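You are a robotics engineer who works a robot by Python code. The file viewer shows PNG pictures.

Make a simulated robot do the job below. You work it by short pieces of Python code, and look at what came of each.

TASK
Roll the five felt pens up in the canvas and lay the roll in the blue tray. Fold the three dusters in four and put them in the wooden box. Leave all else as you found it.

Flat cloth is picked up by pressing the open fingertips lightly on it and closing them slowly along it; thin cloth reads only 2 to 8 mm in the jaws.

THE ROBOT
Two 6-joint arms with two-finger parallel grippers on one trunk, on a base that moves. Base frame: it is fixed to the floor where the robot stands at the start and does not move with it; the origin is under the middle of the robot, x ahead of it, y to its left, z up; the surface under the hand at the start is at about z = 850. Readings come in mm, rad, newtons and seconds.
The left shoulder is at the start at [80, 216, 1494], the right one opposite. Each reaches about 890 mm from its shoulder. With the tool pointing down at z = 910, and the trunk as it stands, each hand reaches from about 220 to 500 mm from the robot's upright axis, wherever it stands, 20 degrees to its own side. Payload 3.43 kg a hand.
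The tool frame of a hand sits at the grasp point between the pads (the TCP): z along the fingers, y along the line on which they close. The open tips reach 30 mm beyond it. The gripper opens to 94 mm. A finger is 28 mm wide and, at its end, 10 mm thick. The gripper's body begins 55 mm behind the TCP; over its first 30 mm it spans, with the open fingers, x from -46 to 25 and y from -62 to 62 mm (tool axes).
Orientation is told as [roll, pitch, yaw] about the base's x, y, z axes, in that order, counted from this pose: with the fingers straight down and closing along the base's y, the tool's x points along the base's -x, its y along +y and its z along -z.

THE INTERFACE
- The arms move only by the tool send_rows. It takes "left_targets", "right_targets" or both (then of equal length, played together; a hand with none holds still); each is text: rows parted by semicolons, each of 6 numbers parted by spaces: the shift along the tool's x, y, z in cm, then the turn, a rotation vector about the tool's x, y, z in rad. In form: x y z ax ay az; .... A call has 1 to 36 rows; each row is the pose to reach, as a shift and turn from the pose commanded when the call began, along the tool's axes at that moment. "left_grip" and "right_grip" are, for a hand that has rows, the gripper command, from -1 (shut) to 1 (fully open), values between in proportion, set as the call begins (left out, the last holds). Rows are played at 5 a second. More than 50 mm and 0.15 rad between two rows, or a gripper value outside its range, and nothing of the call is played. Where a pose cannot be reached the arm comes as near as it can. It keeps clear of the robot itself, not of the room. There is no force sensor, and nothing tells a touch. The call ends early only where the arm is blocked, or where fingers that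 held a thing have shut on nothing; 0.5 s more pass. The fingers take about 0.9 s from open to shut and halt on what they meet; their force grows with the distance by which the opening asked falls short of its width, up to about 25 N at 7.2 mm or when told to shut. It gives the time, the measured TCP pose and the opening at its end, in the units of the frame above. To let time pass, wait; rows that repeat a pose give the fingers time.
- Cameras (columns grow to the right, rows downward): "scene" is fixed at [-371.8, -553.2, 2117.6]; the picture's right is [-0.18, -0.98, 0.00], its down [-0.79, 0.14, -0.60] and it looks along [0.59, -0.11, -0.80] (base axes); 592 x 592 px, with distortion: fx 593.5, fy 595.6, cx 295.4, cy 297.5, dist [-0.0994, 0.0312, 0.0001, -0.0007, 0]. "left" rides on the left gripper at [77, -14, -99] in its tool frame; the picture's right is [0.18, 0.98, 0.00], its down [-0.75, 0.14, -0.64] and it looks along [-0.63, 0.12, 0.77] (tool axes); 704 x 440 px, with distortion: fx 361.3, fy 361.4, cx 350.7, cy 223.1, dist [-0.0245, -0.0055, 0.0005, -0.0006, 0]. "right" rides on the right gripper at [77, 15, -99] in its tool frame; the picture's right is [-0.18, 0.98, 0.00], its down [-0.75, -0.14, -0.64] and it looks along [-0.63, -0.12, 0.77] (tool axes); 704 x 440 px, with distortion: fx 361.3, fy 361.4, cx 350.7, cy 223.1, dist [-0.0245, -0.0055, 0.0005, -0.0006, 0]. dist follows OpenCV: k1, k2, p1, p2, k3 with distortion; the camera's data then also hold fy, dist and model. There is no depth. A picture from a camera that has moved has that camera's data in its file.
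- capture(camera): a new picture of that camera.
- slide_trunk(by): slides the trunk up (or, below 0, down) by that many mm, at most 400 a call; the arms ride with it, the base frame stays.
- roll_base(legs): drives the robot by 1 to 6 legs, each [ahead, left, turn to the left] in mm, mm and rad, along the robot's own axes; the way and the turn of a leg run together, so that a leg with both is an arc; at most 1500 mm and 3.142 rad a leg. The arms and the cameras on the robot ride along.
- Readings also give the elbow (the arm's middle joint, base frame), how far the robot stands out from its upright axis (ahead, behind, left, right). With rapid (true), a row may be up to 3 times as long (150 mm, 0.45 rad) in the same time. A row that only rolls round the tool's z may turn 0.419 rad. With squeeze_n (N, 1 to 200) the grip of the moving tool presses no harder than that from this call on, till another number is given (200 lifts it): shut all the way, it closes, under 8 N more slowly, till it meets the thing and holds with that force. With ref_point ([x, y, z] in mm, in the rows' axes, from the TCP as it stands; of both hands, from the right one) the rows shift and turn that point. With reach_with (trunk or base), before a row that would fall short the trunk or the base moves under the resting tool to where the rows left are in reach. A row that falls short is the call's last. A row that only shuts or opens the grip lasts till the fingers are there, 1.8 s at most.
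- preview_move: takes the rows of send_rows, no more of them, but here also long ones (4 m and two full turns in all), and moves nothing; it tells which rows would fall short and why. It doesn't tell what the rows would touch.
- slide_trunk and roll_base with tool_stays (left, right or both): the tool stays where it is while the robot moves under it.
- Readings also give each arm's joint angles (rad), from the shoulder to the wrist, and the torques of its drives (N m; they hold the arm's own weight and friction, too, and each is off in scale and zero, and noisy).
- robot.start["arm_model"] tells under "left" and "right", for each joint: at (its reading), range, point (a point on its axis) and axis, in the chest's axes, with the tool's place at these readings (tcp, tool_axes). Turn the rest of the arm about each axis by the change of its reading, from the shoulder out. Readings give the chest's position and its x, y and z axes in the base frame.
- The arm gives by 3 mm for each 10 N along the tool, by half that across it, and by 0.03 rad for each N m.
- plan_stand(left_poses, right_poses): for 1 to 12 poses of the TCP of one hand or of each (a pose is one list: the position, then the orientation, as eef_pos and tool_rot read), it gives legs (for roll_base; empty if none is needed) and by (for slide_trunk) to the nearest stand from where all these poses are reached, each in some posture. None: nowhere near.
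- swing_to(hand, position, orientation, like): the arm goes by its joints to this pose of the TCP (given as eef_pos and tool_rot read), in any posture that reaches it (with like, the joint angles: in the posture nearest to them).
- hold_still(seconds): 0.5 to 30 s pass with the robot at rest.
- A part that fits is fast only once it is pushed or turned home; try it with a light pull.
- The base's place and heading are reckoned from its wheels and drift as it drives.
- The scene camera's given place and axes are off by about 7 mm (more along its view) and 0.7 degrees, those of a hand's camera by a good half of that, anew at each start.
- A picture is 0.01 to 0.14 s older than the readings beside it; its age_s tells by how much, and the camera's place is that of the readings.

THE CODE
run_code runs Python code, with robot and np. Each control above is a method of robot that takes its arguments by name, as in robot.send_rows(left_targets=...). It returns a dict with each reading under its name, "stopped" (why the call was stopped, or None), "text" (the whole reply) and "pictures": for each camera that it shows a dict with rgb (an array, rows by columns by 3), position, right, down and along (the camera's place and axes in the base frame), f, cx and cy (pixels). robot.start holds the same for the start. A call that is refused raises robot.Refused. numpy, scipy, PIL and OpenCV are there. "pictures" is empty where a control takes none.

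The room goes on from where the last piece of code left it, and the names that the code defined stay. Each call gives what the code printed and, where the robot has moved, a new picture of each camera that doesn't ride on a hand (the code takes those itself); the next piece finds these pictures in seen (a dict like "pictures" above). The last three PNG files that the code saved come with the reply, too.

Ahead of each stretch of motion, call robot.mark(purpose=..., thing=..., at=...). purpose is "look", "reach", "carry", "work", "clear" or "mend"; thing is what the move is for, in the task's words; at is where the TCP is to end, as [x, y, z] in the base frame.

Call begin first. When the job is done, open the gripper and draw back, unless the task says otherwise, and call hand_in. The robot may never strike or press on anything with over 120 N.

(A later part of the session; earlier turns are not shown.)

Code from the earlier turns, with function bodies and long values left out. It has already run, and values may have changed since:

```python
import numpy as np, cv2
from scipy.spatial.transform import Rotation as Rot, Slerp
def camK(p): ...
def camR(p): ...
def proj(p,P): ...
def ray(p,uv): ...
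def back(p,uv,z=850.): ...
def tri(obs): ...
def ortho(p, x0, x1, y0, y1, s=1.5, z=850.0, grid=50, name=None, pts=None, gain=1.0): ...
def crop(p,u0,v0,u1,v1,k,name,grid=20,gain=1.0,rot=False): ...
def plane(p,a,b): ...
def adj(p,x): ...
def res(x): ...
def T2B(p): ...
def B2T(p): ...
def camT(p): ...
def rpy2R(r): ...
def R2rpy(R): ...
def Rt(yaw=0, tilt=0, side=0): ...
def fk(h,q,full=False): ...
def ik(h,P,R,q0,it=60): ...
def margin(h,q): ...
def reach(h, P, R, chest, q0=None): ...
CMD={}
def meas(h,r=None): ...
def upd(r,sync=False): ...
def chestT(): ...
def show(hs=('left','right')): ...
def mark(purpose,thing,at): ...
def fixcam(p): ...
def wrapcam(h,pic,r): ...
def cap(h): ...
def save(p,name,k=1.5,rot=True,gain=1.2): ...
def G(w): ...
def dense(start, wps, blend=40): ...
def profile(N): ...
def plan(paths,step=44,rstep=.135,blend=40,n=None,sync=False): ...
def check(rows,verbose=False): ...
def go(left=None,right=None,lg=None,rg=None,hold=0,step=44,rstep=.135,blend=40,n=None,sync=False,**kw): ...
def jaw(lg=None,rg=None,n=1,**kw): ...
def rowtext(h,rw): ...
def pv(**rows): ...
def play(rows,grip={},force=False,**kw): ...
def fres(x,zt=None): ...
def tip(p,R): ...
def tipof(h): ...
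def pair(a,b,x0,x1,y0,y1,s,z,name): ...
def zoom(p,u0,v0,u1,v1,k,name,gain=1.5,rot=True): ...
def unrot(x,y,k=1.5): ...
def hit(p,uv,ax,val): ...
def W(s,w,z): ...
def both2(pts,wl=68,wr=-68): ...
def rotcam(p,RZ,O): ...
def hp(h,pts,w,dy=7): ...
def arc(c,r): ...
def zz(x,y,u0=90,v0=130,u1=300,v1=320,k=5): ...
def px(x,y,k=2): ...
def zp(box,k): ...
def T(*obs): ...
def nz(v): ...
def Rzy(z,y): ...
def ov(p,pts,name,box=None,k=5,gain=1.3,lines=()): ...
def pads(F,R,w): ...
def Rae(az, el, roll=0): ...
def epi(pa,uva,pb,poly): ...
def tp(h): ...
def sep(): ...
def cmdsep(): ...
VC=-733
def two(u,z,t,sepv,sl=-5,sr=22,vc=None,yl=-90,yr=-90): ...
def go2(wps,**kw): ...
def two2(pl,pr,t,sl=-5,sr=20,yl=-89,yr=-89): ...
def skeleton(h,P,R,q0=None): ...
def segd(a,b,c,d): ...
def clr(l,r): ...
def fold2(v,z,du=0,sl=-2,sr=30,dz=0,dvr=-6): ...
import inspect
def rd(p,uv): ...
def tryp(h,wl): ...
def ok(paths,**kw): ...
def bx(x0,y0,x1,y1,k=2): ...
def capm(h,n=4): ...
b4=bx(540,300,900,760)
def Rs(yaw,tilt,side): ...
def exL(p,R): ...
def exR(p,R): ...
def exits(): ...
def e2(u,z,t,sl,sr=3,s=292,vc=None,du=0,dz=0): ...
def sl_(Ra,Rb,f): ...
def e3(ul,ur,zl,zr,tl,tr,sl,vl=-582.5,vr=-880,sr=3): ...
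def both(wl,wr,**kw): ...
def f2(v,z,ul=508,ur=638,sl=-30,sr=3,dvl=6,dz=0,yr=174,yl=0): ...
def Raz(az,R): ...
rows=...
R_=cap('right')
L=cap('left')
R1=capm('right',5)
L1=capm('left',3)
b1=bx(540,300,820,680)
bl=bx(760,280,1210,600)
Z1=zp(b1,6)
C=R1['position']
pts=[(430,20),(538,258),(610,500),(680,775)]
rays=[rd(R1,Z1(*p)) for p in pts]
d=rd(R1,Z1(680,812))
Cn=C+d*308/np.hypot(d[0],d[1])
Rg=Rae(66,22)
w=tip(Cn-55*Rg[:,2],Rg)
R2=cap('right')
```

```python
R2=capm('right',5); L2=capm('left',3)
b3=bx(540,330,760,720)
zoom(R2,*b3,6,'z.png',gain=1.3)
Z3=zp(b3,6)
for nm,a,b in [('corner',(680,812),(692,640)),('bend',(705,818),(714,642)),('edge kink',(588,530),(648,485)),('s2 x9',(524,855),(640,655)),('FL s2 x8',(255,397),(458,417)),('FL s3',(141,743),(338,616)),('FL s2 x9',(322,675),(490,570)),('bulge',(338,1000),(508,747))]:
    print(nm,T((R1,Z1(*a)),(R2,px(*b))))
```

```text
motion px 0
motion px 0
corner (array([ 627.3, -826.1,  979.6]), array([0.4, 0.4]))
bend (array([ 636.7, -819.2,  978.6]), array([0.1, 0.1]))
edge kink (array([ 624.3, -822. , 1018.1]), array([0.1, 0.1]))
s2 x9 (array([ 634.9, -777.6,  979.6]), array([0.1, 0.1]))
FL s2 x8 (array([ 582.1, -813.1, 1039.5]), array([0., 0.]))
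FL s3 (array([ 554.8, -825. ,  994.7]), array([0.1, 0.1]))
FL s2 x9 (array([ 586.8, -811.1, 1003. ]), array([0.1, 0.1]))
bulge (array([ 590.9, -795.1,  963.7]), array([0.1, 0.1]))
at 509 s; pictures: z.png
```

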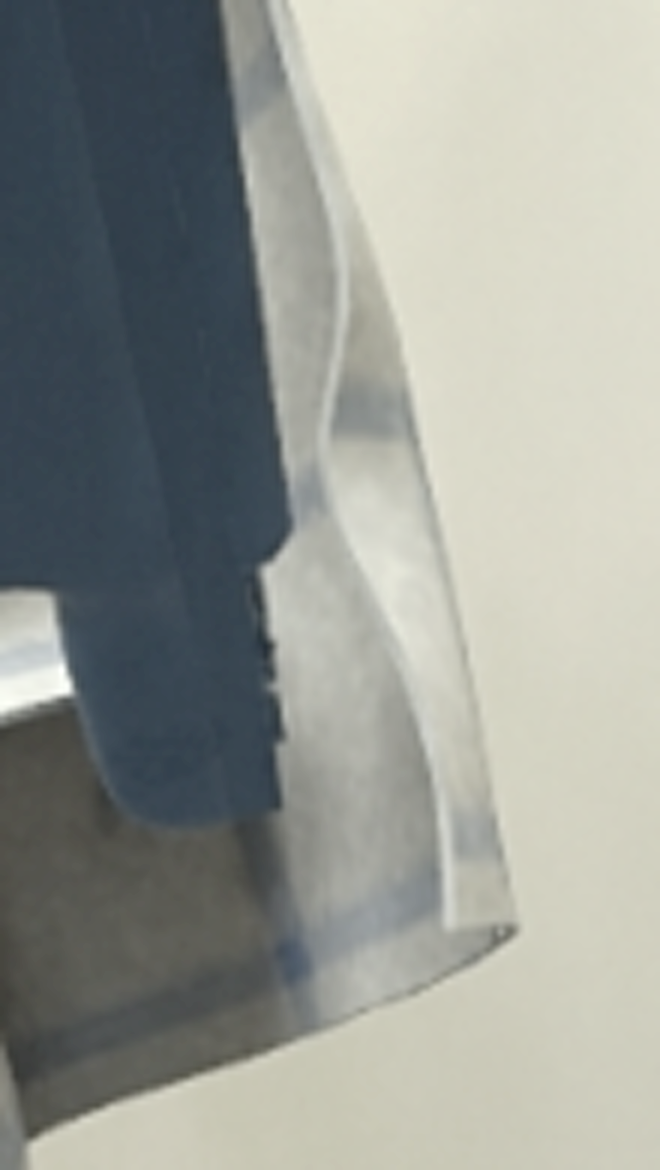

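```python
d=rd(R1,Z1(522,648)); C=R1['position']; X0=np.array([586.8,-811.1,1003.])
cand=[C+d*s for s in np.arange(260,360,1.)]
FLc=min(cand,key=lambda X:abs(np.linalg.norm(X-X0)-49)+ (0 if X[1]>-815 else 99)); print('FL corner',FLc.round())
Rg=Rae(66,18,-3); Cn=np.array([627.3,-826.1,979.6])
F=Cn+Rg@np.array([-8.5,-0.5,19.0]); print(F.round(1))
for k,v in {'corner':Cn,'bend':[635.5,-818,978.6],'edge':[624.3,-822,1018],'mid':[626.5,-826,1000],'s2':[634.9,-777.6,979.6],'FL':FLc}.items(): print(k,(Rg.T@(np.array(v)-F)).round(1))
wl=[tip(F-38*Rg[:,2],Rg),tip(F,Rg)]
print(ok({'right':wl}))
mark('reach','white duster, second corner',wl[-1][0])
try:
    r=go(right=wl,rg=20,step=14,rstep=0.12,blend=8)
except Exception as e: print('ERR',e)
show()
R3=cap('right'); L3=cap('left')
zoom(R3,*b4,4,'z.png',gain=1.3); zoom(L3,*bx(760,280,1210,660),4,'z2.png',gain=1.2)
```

```text
FL corner [ 631. -792. 1008.]
[ 635.8 -807.2  981.8]
corner [  8.5   0.5 -19. ]
bend [ 6.4 -3.8 -8.5]
edge [-29.    3.  -28.5]
mid [-10.8   0.3 -25.5]
s2 [-6.8 12.5 26.1]
FL [-29.4   8.9   3.7]
(True, 'every row is in reach')
left at [ 591.6 -766.3 1322. ] err [-0.7  0.1  0.2] [ 0.001 -0.003  0.001] w 1.9 q [-0.24  0.42  0.    2.22  0.82 -1.85 -2.93]
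right at [ 624.3 -833.2  991.3] err [0.1 0.  0.2] [0.002 0.004 0.005] w 19.6 q [ 0.18  0.06  0.    1.38  1.28 -1.3  -1.67]
t 510.3 stopped None chest [ 101.8 -734.1 1493.4]
at 510 s; pictures: scene, z.png, z2.png
```

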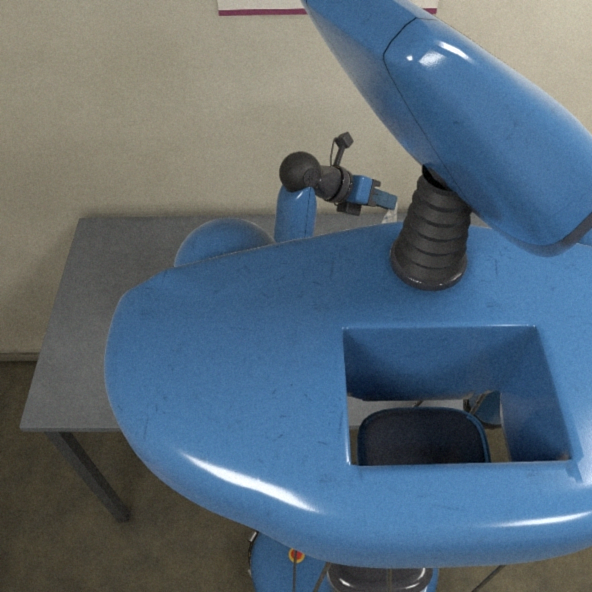

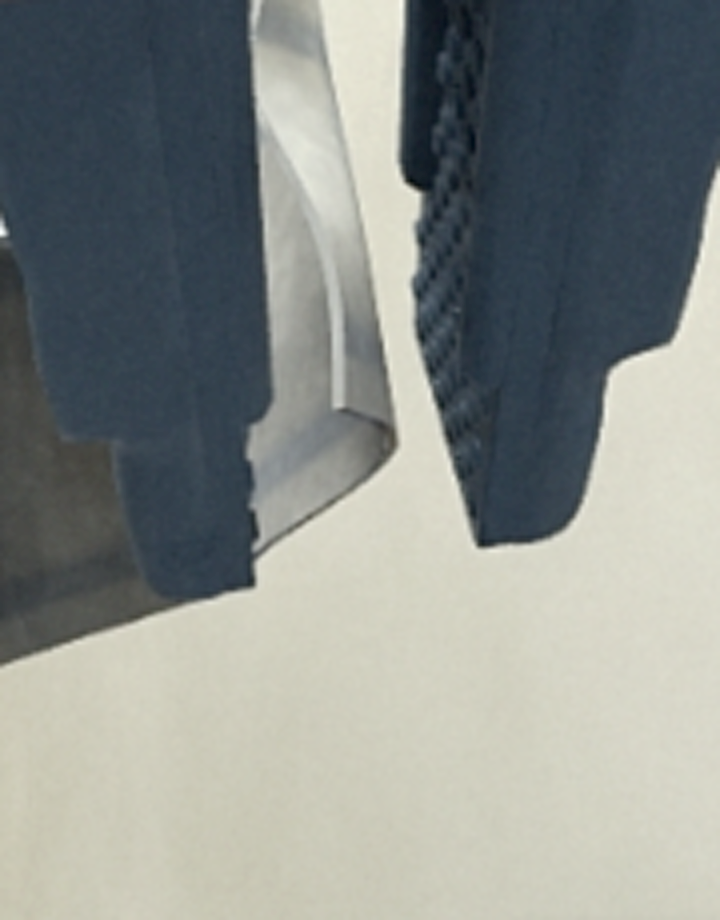

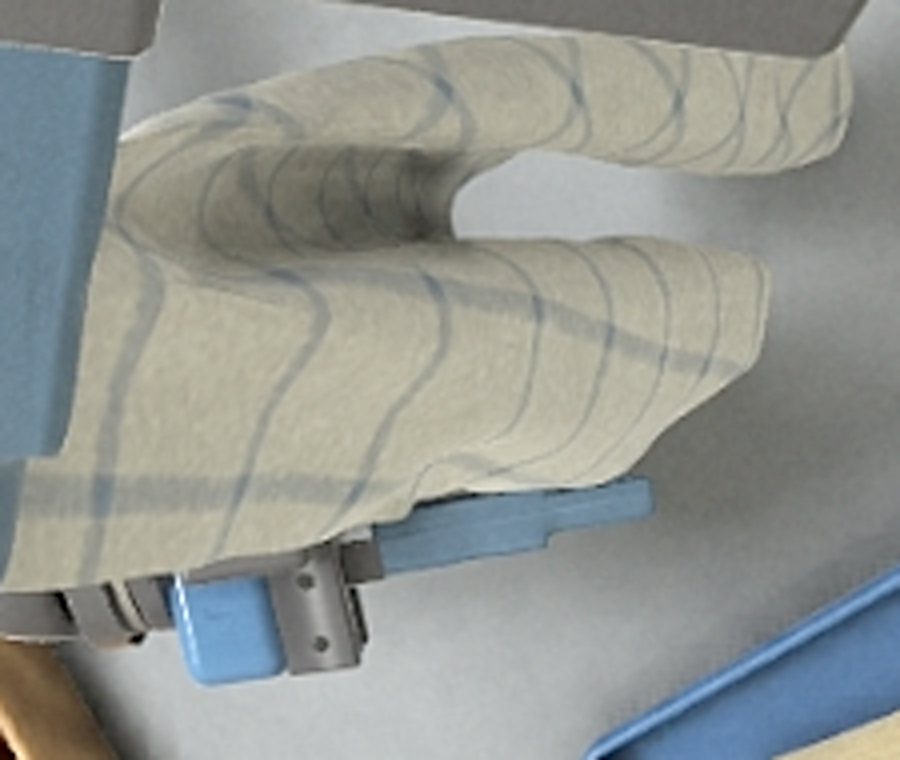

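```python
try:
    r=jaw(rg=0,squeeze_n=25)
except Exception as e: print('ERR',e)
show()
R3=cap('right'); zoom(R3,*b4,4,'z.png',gain=1.3)
OL=np.array([10.,0,0]); OR=np.array([-14.,0,-25.])
a0,b0=exits(); print(a0.round(),b0.round(),np.linalg.norm(a0-b0))
print(CMD['left'][1].round(2))
```

```text
left at [ 591.7 -766.3 1321.9] err [-0.6  0.   0.1] [ 0.001 -0.003  0.001] w 1.9 q [-0.24  0.42  0.    2.22  0.82 -1.85 -2.93]
right at [ 624.6 -833.4  991.8] err [ 0.5 -0.1  0.7] [0.002 0.005 0.005] w 1.9 q [ 0.18  0.06  0.    1.38  1.28 -1.3  -1.67]
t 511.1 stopped None chest [ 101.9 -734.1 1493.4]
[ 607. -792. 1312.] [ 627. -825. 1003.] 311.0217839034298
[[ 0.72 -0.64  0.26]
 [-0.23 -0.57 -0.79]
 [ 0.65  0.51 -0.56]]
at 511 s; pictures: scene, z.png
```

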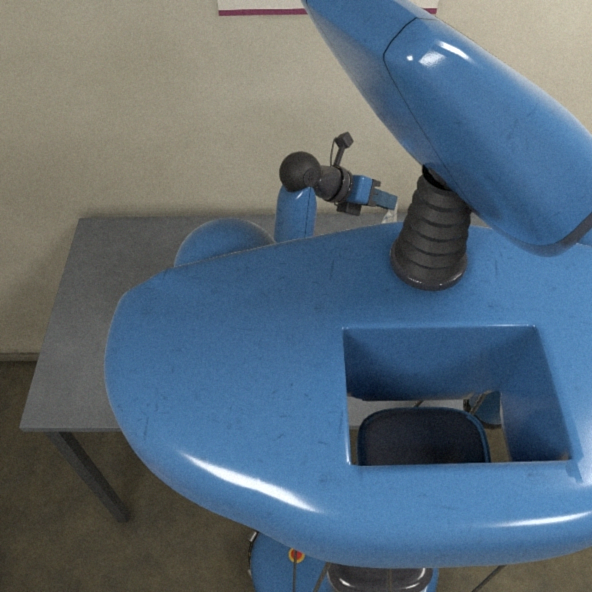

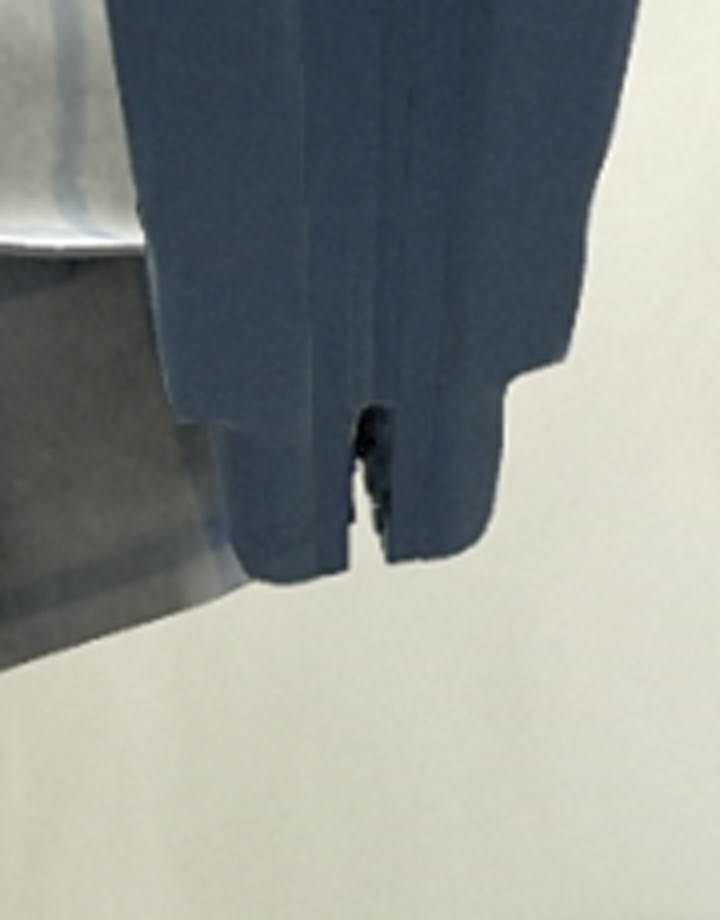

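```python
def Rroll(R,a): return R@Rot.from_euler('z',a,degrees=True).as_matrix()
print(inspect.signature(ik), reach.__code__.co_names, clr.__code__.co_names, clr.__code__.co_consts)
P,R=CMD['left']
print(reach('left',P,R,chestT()[0]))
print(reach('left',P,Rroll(R,-10),chestT()[0],np.array([-0.24,0.42,0,2.22,0.82,-1.85,-2.93])))
```

```text
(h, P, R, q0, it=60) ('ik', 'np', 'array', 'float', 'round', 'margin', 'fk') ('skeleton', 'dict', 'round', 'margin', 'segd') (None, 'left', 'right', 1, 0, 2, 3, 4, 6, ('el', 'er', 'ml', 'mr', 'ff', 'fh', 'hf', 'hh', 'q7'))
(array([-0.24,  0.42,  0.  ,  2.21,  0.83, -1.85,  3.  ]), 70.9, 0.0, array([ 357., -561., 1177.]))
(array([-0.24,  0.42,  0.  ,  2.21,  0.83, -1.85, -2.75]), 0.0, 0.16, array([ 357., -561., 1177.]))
at 511 s; pictures: none, as the robot has not moved
```

```python
QL0=np.array([-0.24,0.42,0,2.22,0.82,-1.85,-2.93])
def leftq7(p,tilt,side,q7=-2.86,O=None):
    O=OL if O is None else O
    Rb=Rs(90,tilt,side)
    # start from a roll that is safely inside the range
    a=-150.
    for it in range(3):
        R=Rroll(Rb,a); P=tip(np.array(p,float)-R@O,R)[0]
        q,e,m,_=reach('left',P,R,chestT()[0],np.array([0.2,0.2,0,1.6,0.9,-1.7,-2.0]))
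        a+= -np.degrees(q7-q[6])
    R=Rroll(Rb,a); w=tip(np.array(p,float)-R@O,R)
    q,e,m,_=reach('left',w[0],R,chestT()[0],np.array([0.2,0.2,0,1.6,0.9,-1.7,-2.0]))
    return w,round(a),q.round(2),e
for p,t,s in [([640,-580,1218],40,-60),([640,-580,1218],45,-50),([513,-580,1065],24,-60),([418,-580,975],8,-62),([418,-580,975],12,-55),([556,-580,962],5,-54),([640,-575,868],5,-44),([640,-575,868],15,-44)]:
    w,a,q,e=leftq7(p,t,s); print(p,t,s,a,q,e,'x',w[1][:,0].round(2),'z',w[1][:,2].round(2))
```

```text
[640, -580, 1218] 40 -60 -117 [ 0.36  0.23  0.    1.96  1.25 -1.8  -2.86] 0.0 x [0.93 0.23 0.28] z [ 0.32 -0.87 -0.38]
[640, -580, 1218] 45 -50 -117 [ 0.32  0.17  0.    2.11  1.08 -1.73 -2.86] 0.0 x [0.88 0.3  0.38] z [ 0.45 -0.77 -0.45]
[513, -580, 1065] 24 -60 -126 [ 0.47 -0.13  0.    1.95  1.15 -1.89 -2.86] 0.0 x [ 0.95  0.29 -0.13] z [ 0.2  -0.87 -0.46]
[418, -580, 975] 8 -62 -132 [ 0.59 -0.27  0.    1.81  1.02 -2.01 -2.86] 0.8 x [ 0.82  0.31 -0.48] z [ 0.07 -0.88 -0.46]
[418, -580, 975] 12 -55 -133 [ 0.57 -0.33  0.    1.93  0.94 -1.93 -2.86] 0.0 x [ 0.83  0.39 -0.4 ] z [ 0.12 -0.82 -0.56]
[556, -580, 962] 5 -54 -121 [ 0.34  0.05  0.    1.54  0.93 -1.81 -2.86] 0.0 x [ 0.89  0.3  -0.34] z [ 0.05 -0.81 -0.59]
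[640, -575, 868] 5 -44 -130 [ 0.23  0.33  0.    0.97  0.77 -1.47 -2.86] 0.0 x [ 0.8   0.46 -0.38] z [ 0.06 -0.69 -0.72]
[640, -575, 868] 15 -44 -137 [ 0.24  0.24  0.    1.08  0.82 -1.38 -2.86] 0.0 x [ 0.79  0.52 -0.31] z [ 0.19 -0.69 -0.69]
at 511 s; pictures: none, as the robot has not moved
```

```python
a0,b0=exits()
RL0=CMD['left'][1]; RR0=CMD['right'][1]
a1=np.array([642,VC+152.5,1218.]); b1_=np.array([642,VC-152.5,1218.])
RL1=leftq7(a1,42,-56,-2.88)[0][1]; RR1=Rs(90,36,3)
d0=nz(b0-a0); d1=nz(b1_-a1); ang=np.arccos(d0@d1)
wl=[];wr=[]
for f in np.linspace(0,1,7)[1:]:
    d=(np.sin((1-f)*ang)*d0+np.sin(f*ang)*d1)/np.sin(ang)
    s=309-4*f-22*np.sin(np.pi*f)
    a=a0+(a1-a0)*f+np.array([0,0,22])*np.sin(np.pi*f)
    b=a+d*s
    wl.append(exL(a,sl_(RL0,RL1,f))); wr.append(exR(b,sl_(RR0,RR1,f)))
rows=plan({'left':wl,'right':wr},step=36,rstep=0.12,sync=True)
c=check(rows,True); t=pv(**rows); print(c,t)
print([round(float(np.linalg.norm((l[0]+l[1]@(OL+[0,0,30]))-(r_[0]+r_[1]@(OR+[0,0,30]))))) for l,r_ in zip(rows['left'],rows['right'])])
mark('work','white duster, spread it by two corners',wr[-1][0])
try:
    r=play(rows,{})
    r=robot.hold_still(seconds=0.6); upd(r)
except Exception as e: print('ERR',e)
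show()
R_=cap('right'); L=cap('left'); save(R_,'r.png',2); save(L,'l.png',2)
```

```text
left 12 rows; margin 0.09 jump 0.06 end [ 0.34  0.21  0.    2.02  1.18 -1.77 -2.88]
right 12 rows; margin 0.12 jump 0.14 end [-0.11  0.24  0.    2.27 -0.02 -1.89 -1.48]
True every row is in reach
[305, 297, 291, 287, 284, 283, 284, 287, 291, 295, 301, 305]
left at [ 621.4 -558.7 1227.5] err [-0.2 -0.6  0.4] [-0.001 -0.001 -0.001] w 1.9 q [ 0.34  0.21  0.    2.02  1.18 -1.77 -2.88]
right at [ 640.6 -900.1 1221.9] err [ 1.1 -0.4  0.5] [0.007 0.004 0.003] w 1.9 q [-0.11  0.25  0.    2.27 -0.01 -1.9  -1.48]
t 515.2 stopped None chest [ 101.8 -734.2 1493.4]
at 516 s; pictures: scene, r.png, l.png
```

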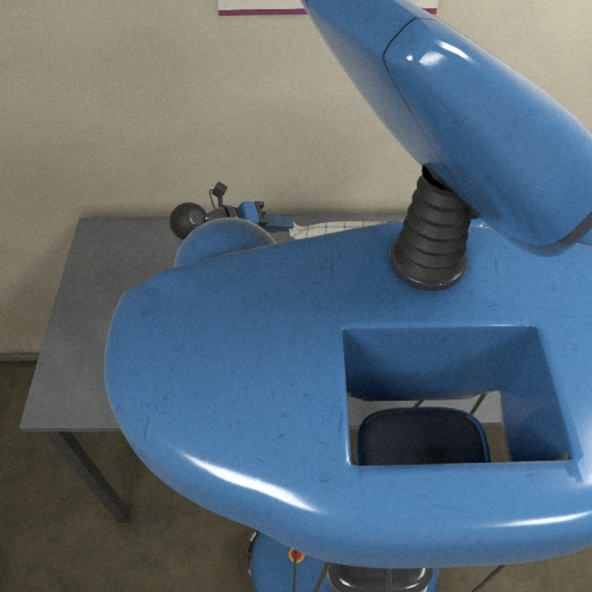

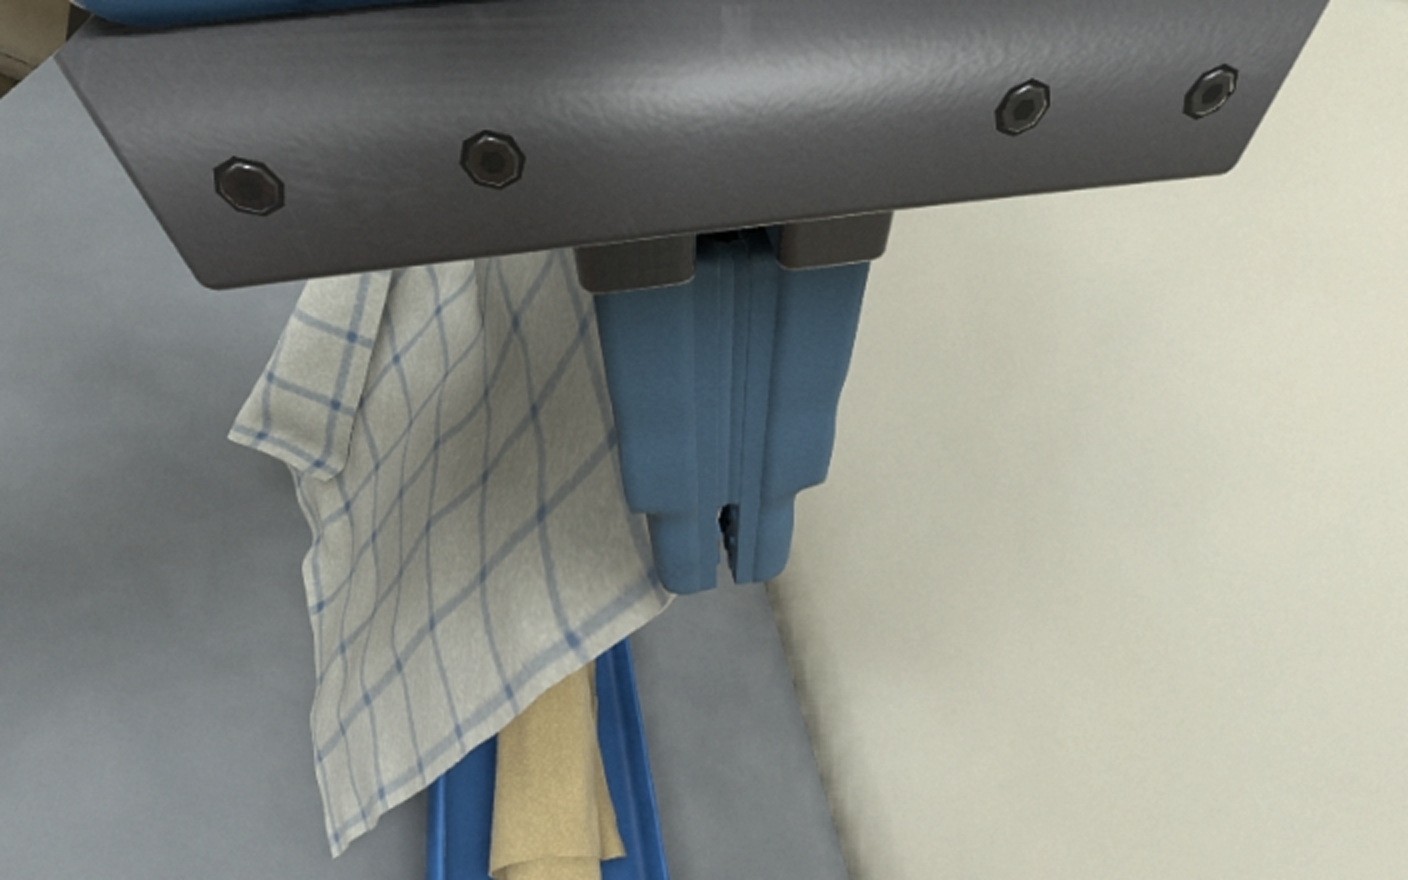

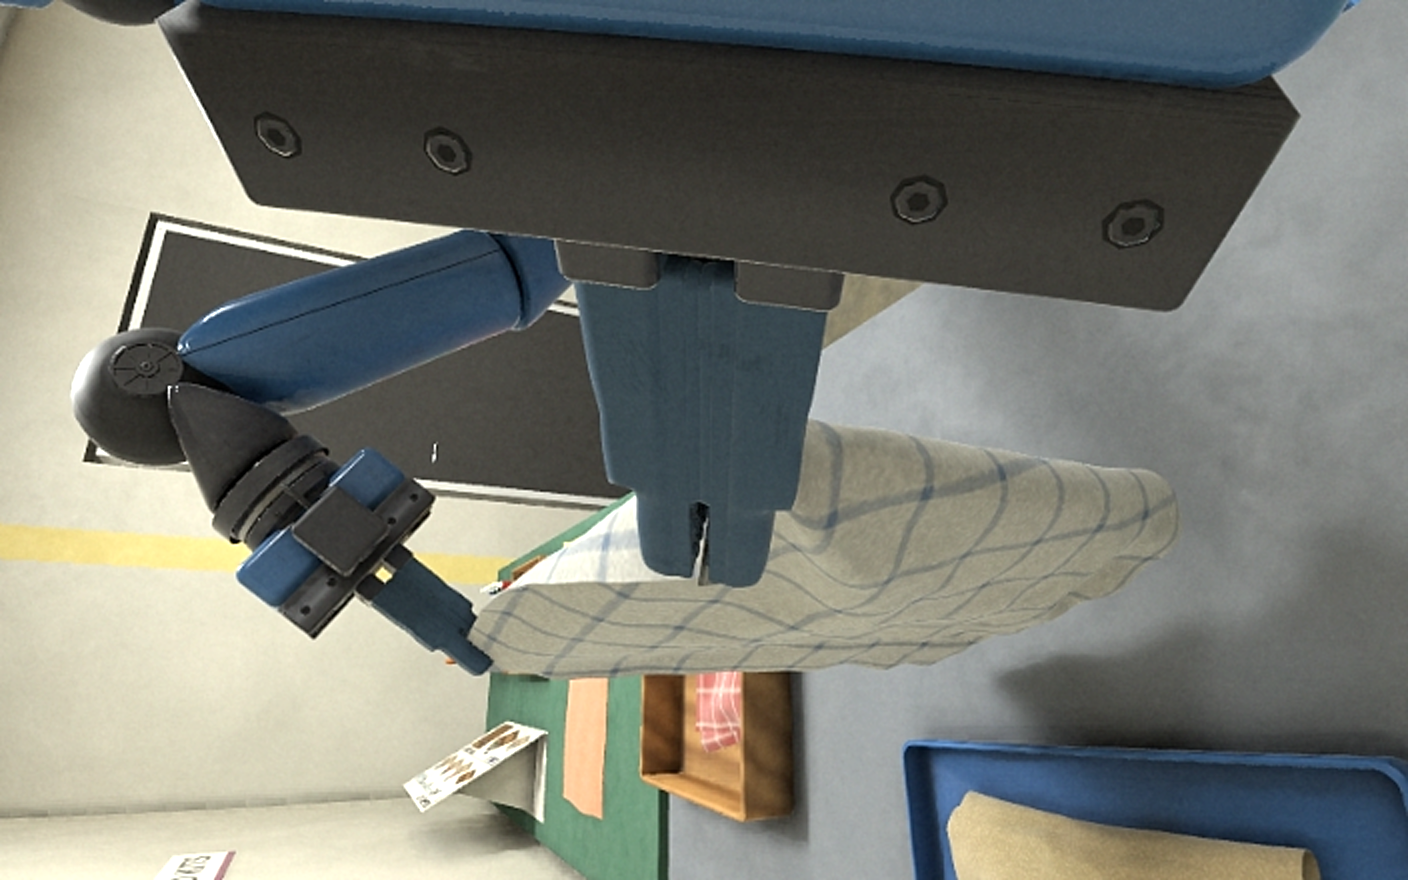

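```python
R_=capm('right',4); L=capm('left',4)
zoom(R_,*bx(200,240,680,880),3,'z.png',gain=1.3); zoom(L,*bx(440,400,1200,700),3.5,'z2.png',gain=1.3)
print(T((R_,px(228,437)),(L,px(1172,490))),T((R_,px(332,858)),(L,px(930,665))))
```

```text
motion px 0
motion px 0
(array([ 574.3, -658.2,  911. ]), array([3.9, 3.9])) (array([ 663.6, -870.5,  886.1]), array([1.6, 1.6]))
at 516 s; pictures: z.png, z2.png
```

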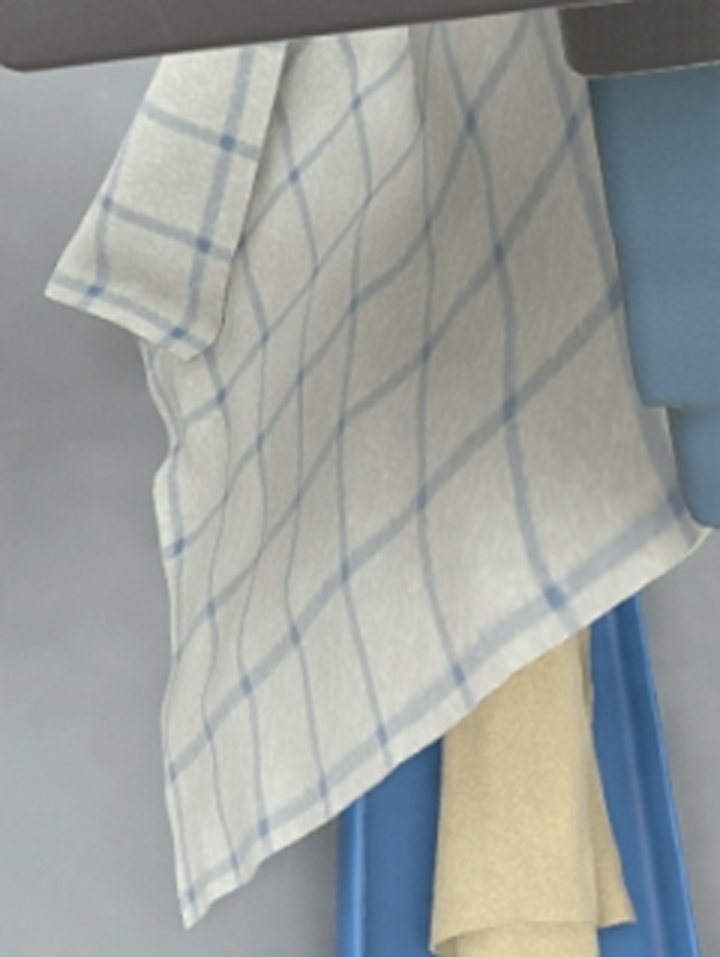

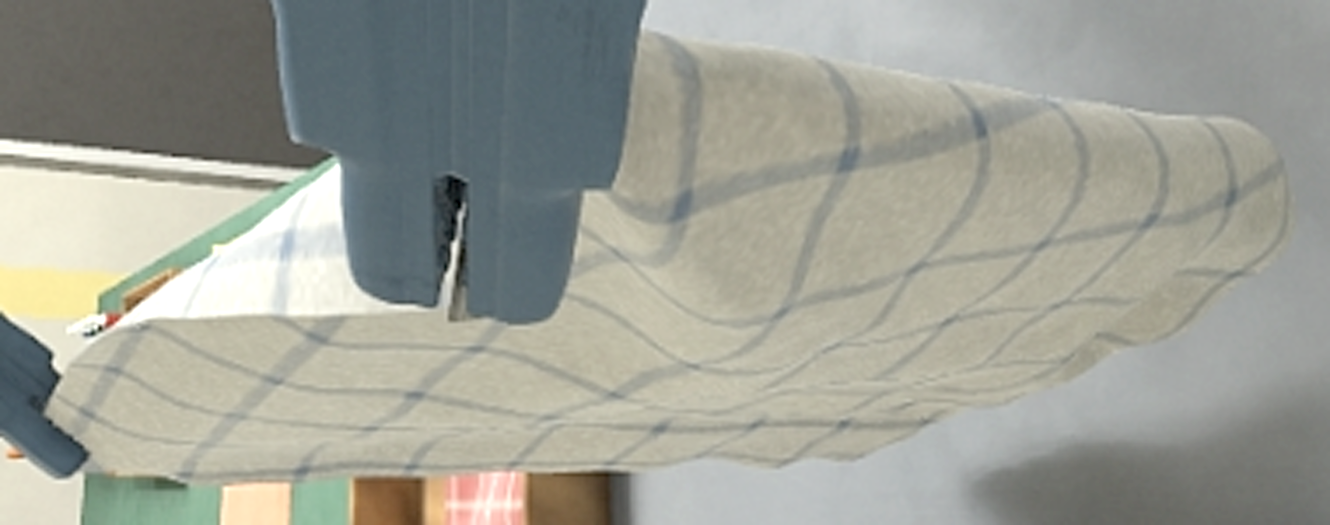

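```python
a=np.array([645,-585,1205.]); th=np.radians(30); b=a+306*np.array([0,-np.cos(th),np.sin(th)])
wl=[leftq7(a,42,-60,-2.93)[0]]; wr=[exR(b,Rs(90,62,-6))]
rows=plan({'left':wl,'right':wr},step=30,rstep=0.12,sync=True)
c=check(rows,True); t=pv(**rows); print(c,t,b.round())
print([round(float(np.linalg.norm((l[0]+l[1]@(OL+[0,0,30]))-(r_[0]+r_[1]@(OR+[0,0,30]))))) for l,r_ in zip(rows['left'],rows['right'])])
mark('mend','white duster, let the curled side fall open',wr[-1][0])
try:
    r=play(rows,{})
    r=robot.hold_still(seconds=0.8); upd(r)
except Exception as e: print('ERR',e)
show()
R_=cap('right'); L=cap('left'); save(R_,'r.png',2); save(L,'l.png',2)
```

```text
left 7 rows; margin 0.07 jump 0.01 end [ 0.34  0.21  0.    1.93  1.23 -1.75 -2.93]
right 7 rows; margin 0.1 jump 0.08 end [-0.37  0.36  0.    2.46 -0.44 -1.77 -1.47]
True every row is in reach [ 645. -850. 1358.]
[302, 297, 295, 296, 299, 303, 306]
left at [ 625.2 -561.8 1213.5] err [-0.5 -0.5  0.4] [ 0.004 -0.001  0.007] w 1.9 q [ 0.34  0.21  0.    1.94  1.23 -1.75 -2.92]
right at [ 640.8 -863.7 1360.7] err [ 1.5 -0.3 -0.3] [0.003 0.005 0.001] w 1.9 q [-0.36  0.36  0.    2.46 -0.43 -1.78 -1.48]
t 518.9 stopped None chest [ 101.8 -733.9 1493.4]
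at 520 s; pictures: scene, r.png, l.png
```

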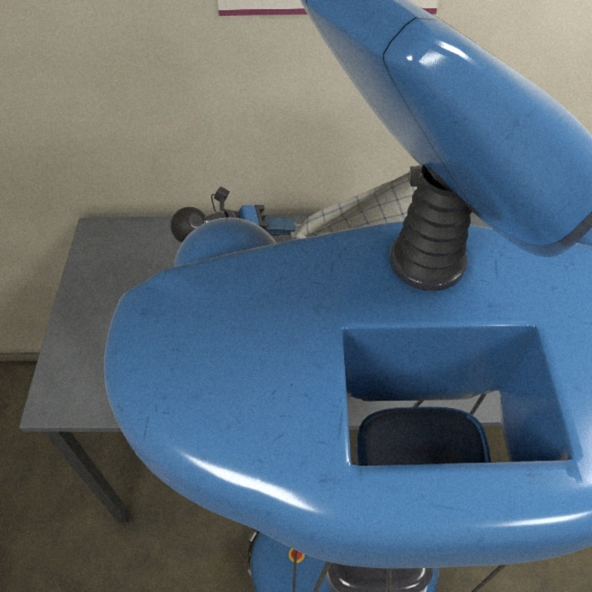

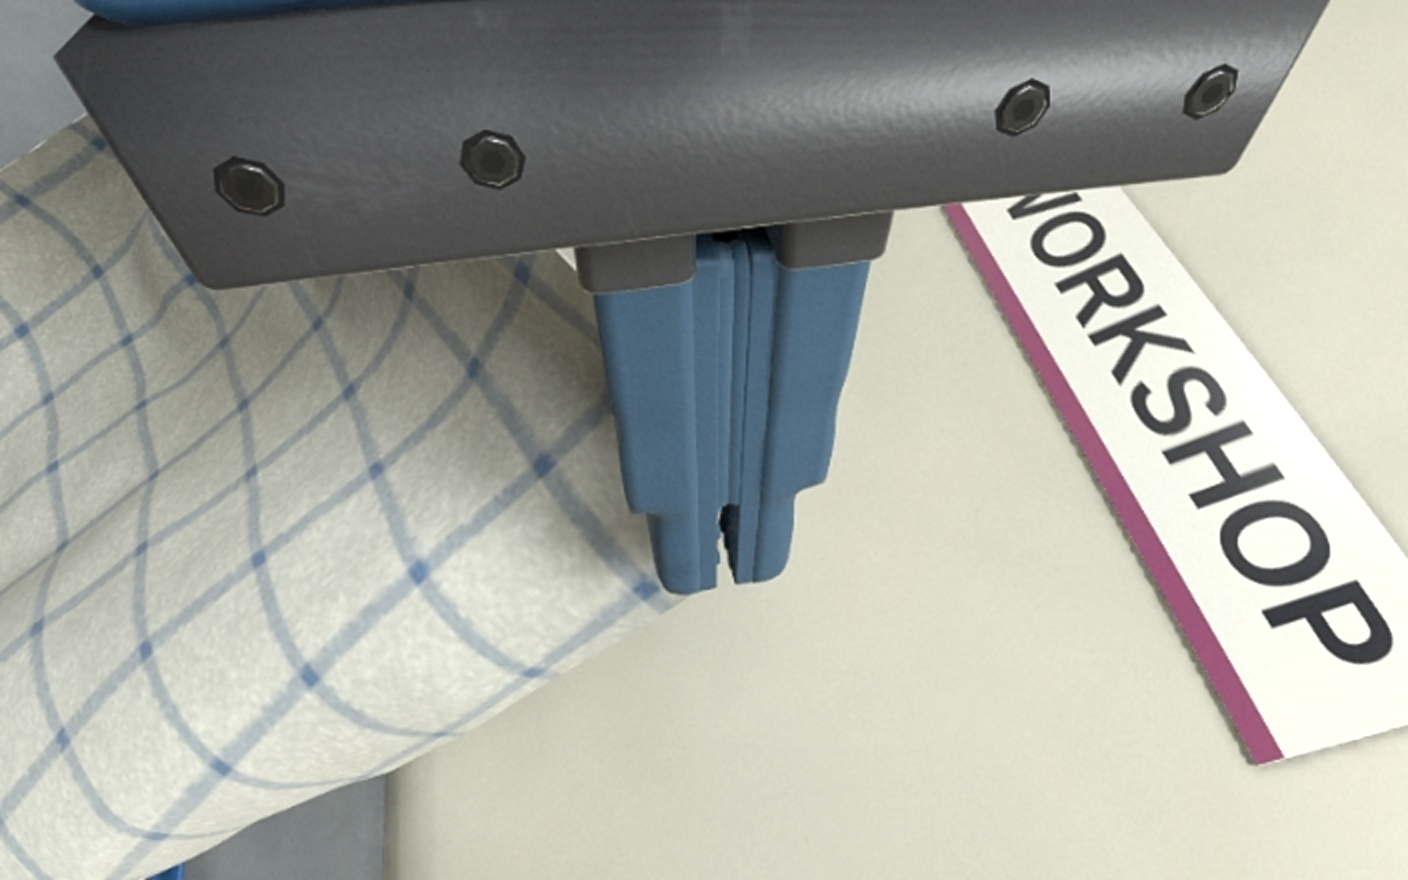

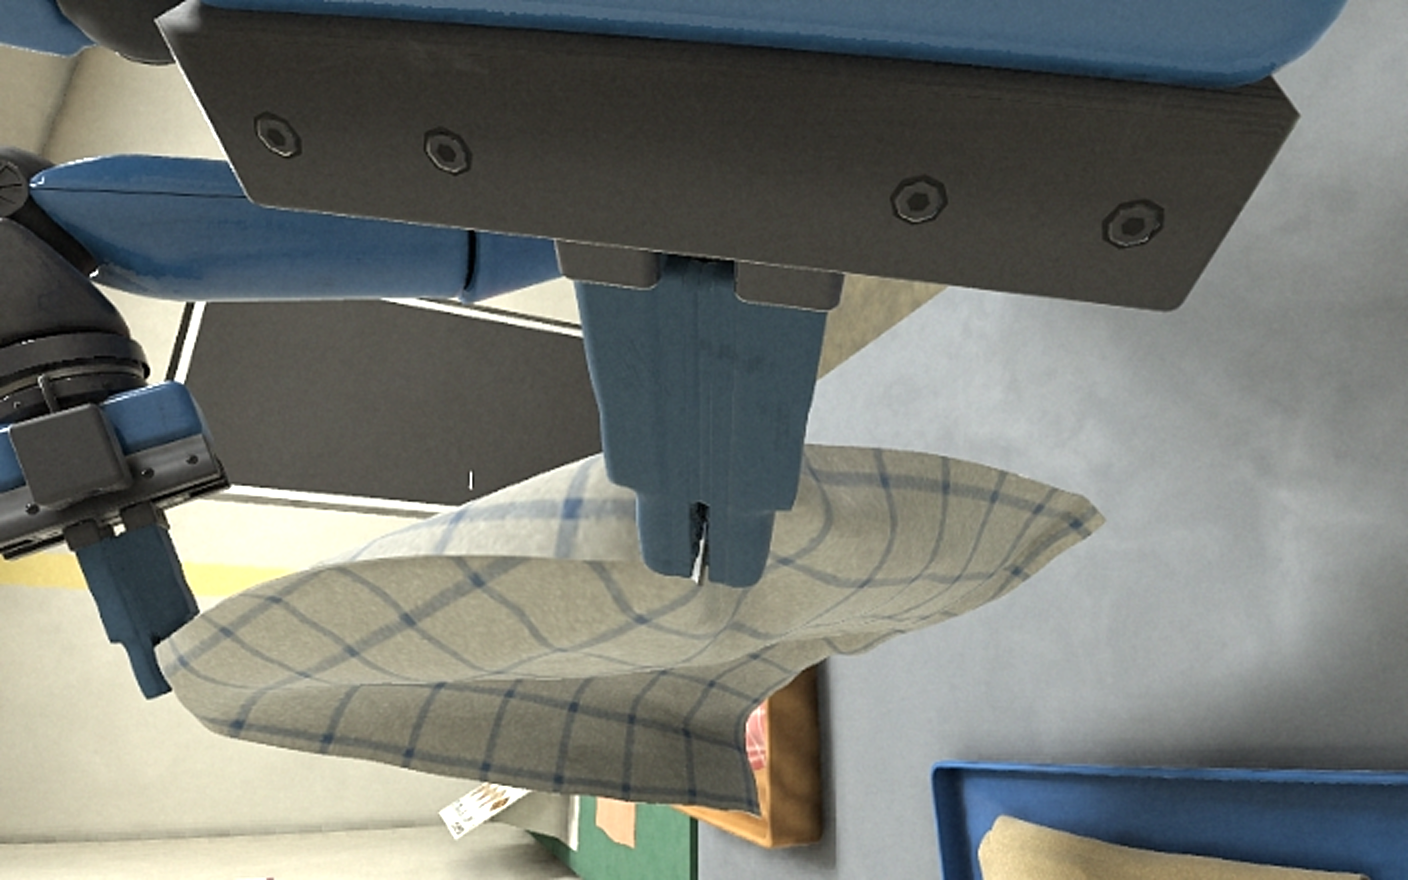

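```python
a=np.array([648,VC+155,1210.]); b=np.array([648,VC-155,1214.])
wl=[leftq7(a,42,-60,-2.94)[0]]; wr=[exR(b,Rs(90,34,3))]
rows=plan({'left':wl,'right':wr},step=22,rstep=0.1,sync=True)
c=check(rows,True); t=pv(**rows); print(c,t)
mark('work','white duster, level it for laying',wr[-1][0])
try:
    r=play(rows,{})
    r=robot.hold_still(seconds=0.6); upd(r)
except Exception as e: print('ERR',e)
show()
R_=cap('right'); L=cap('left'); save(R_,'r.png',2); save(L,'l.png',2)
```

```text
left 9 rows; margin 0.06 jump 0.01 end [ 0.35  0.23  0.    1.92  1.24 -1.77 -2.94]
right 9 rows; margin 0.1 jump 0.06 end [-0.1   0.27  0.    2.24 -0.01 -1.91 -1.49]
True every row is in reach
left at [ 628.5 -555.  1218. ] err [-0.3 -0.8  0.1] [-0.001 -0.002  0.006] w 1.9 q [ 0.35  0.23  0.    1.93  1.24 -1.76 -2.94]
right at [ 646.3 -902.2 1217.4] err [ 0.6  0.  -0.1] [ 0.001  0.001 -0.   ] w 1.9 q [-0.1   0.27  0.    2.23 -0.   -1.91 -1.48]
t 523.1 stopped None chest [ 101.9 -734.  1493.4]
at 523 s; pictures: scene, r.png, l.png
```

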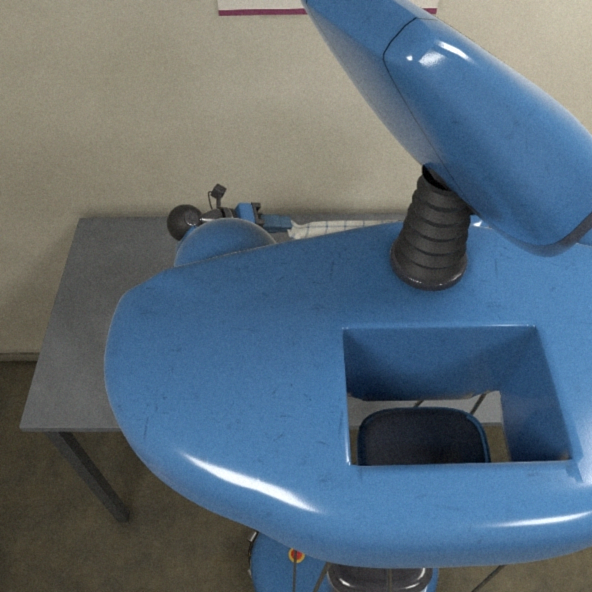

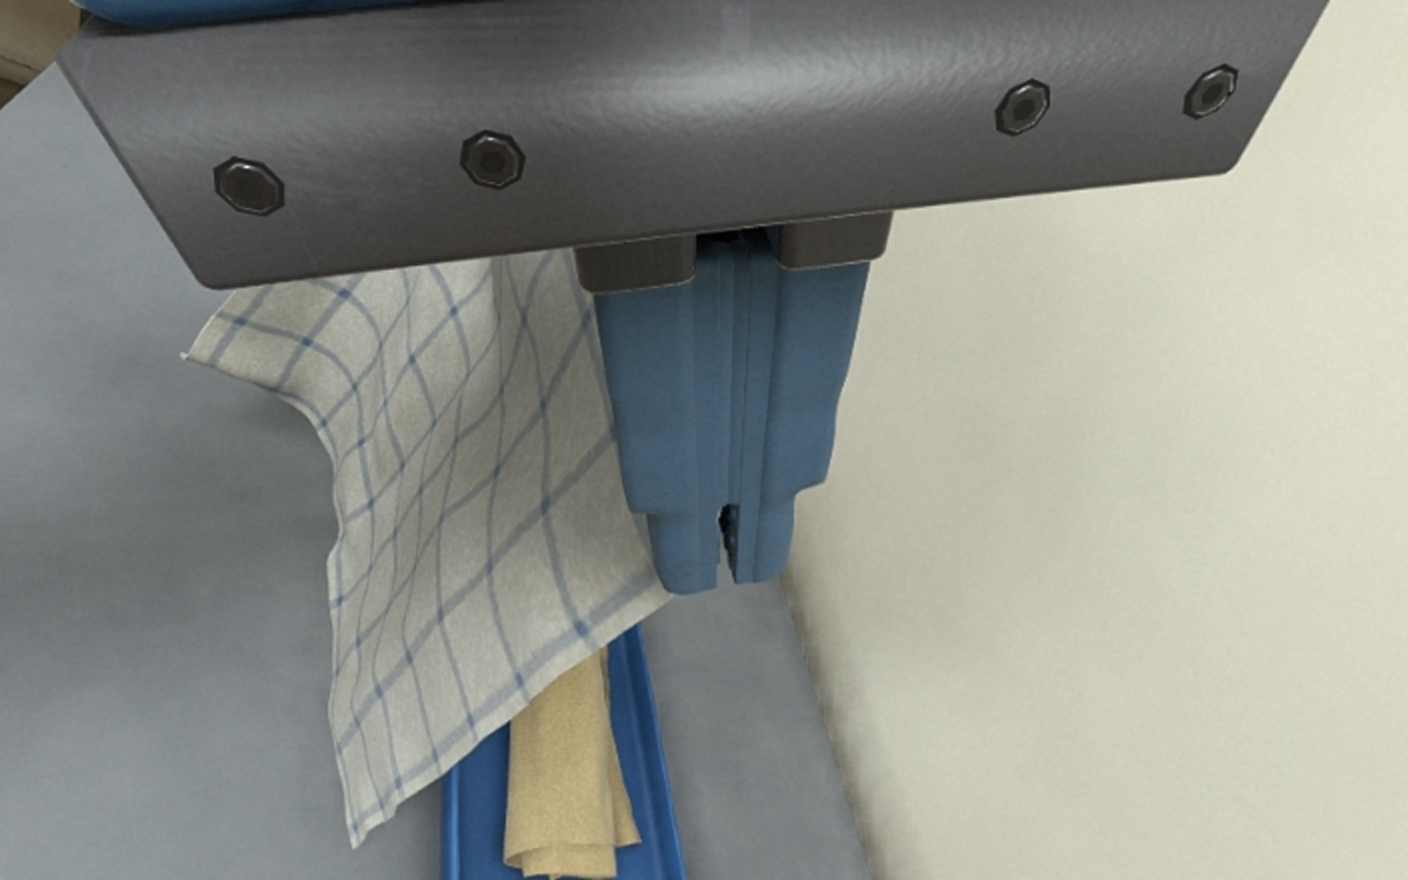

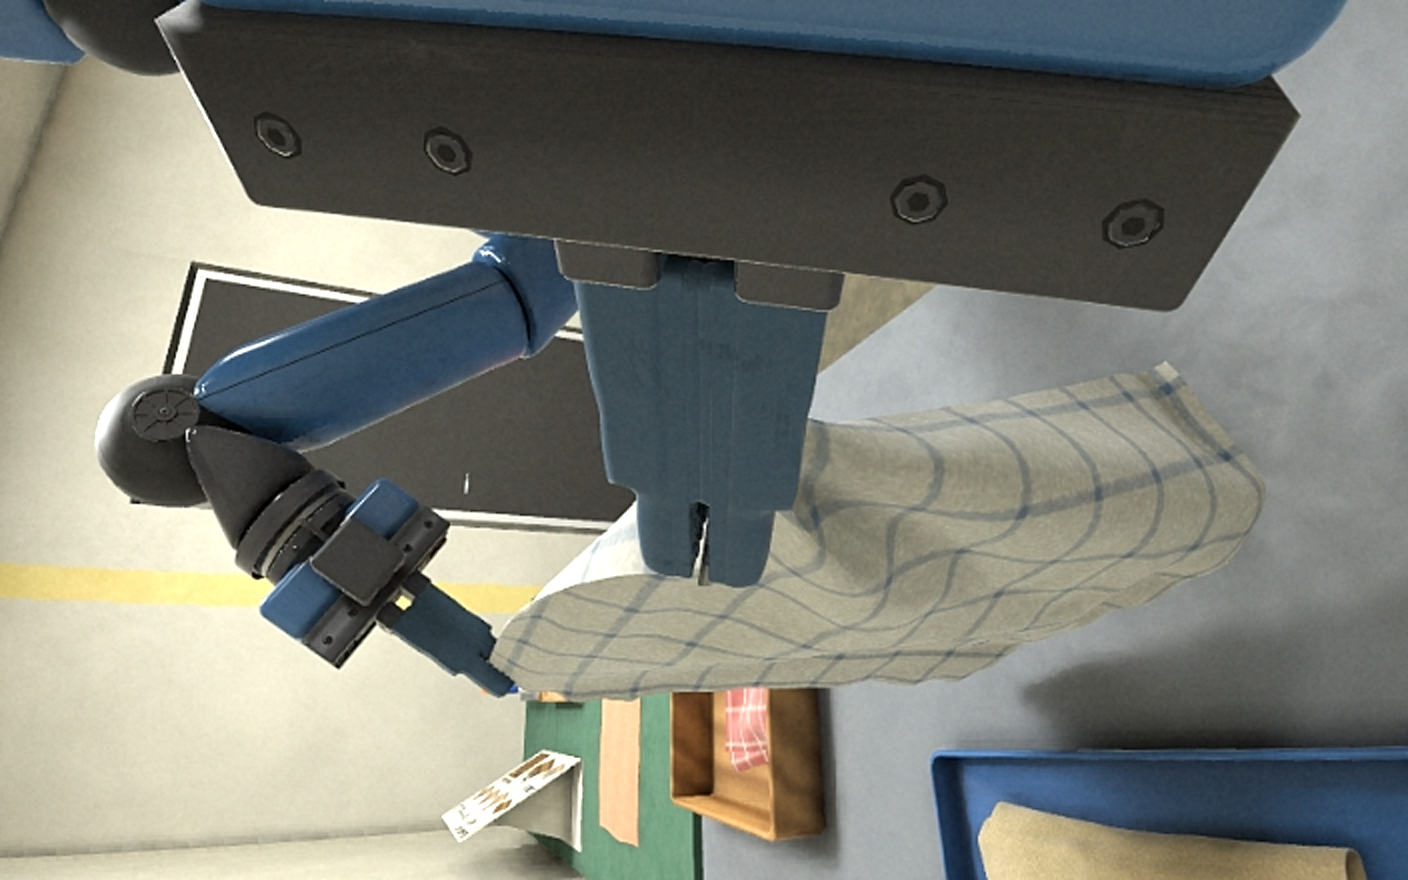

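```python
th=np.radians(15); a=np.array([682,-560,1197.]); b=a+309*np.array([0,-np.cos(th),np.sin(th)])
wl=[leftq7(a,46,-56,-2.94)[0]]; wr=[exR(b,Rs(90,44,0))]
rows=plan({'left':wl,'right':wr},step=22,rstep=0.1,sync=True)
c=check(rows,True); t=pv(**rows); print(c,t,b.round())
mark('work','white duster, lay it flat',wr[-1][0])
try:
    r=play(rows,{})
    r=robot.hold_still(seconds=0.6); upd(r)
except Exception as e: print('ERR',e)
show()
R_=cap('right'); L=cap('left'); save(R_,'r.png',2); save(L,'l.png',2)
```

```text
left 5 rows; margin 0.06 jump 0.02 end [ 0.36  0.27  0.    1.84  1.18 -1.7  -2.94]
right 5 rows; margin 0.1 jump 0.04 end [-0.21  0.39  0.    2.23 -0.15 -1.86 -1.46]
True every row is in reach [ 682. -858. 1277.]
left at [ 660.4 -538.7 1205.6] err [-0.5 -0.5 -0.1] [-0.001 -0.003  0.001] w 1.9 q [ 0.36  0.27  0.    1.84  1.18 -1.7  -2.94]
right at [ 680.  -872.7 1280.3] err [ 1.4 -0.2 -0.3] [0.005 0.005 0.003] w 1.9 q [-0.2   0.39  0.    2.22 -0.14 -1.86 -1.46]
t 525.8 stopped None chest [ 101.8 -734.  1493.4]
at 527 s; pictures: scene, r.png, l.png
```

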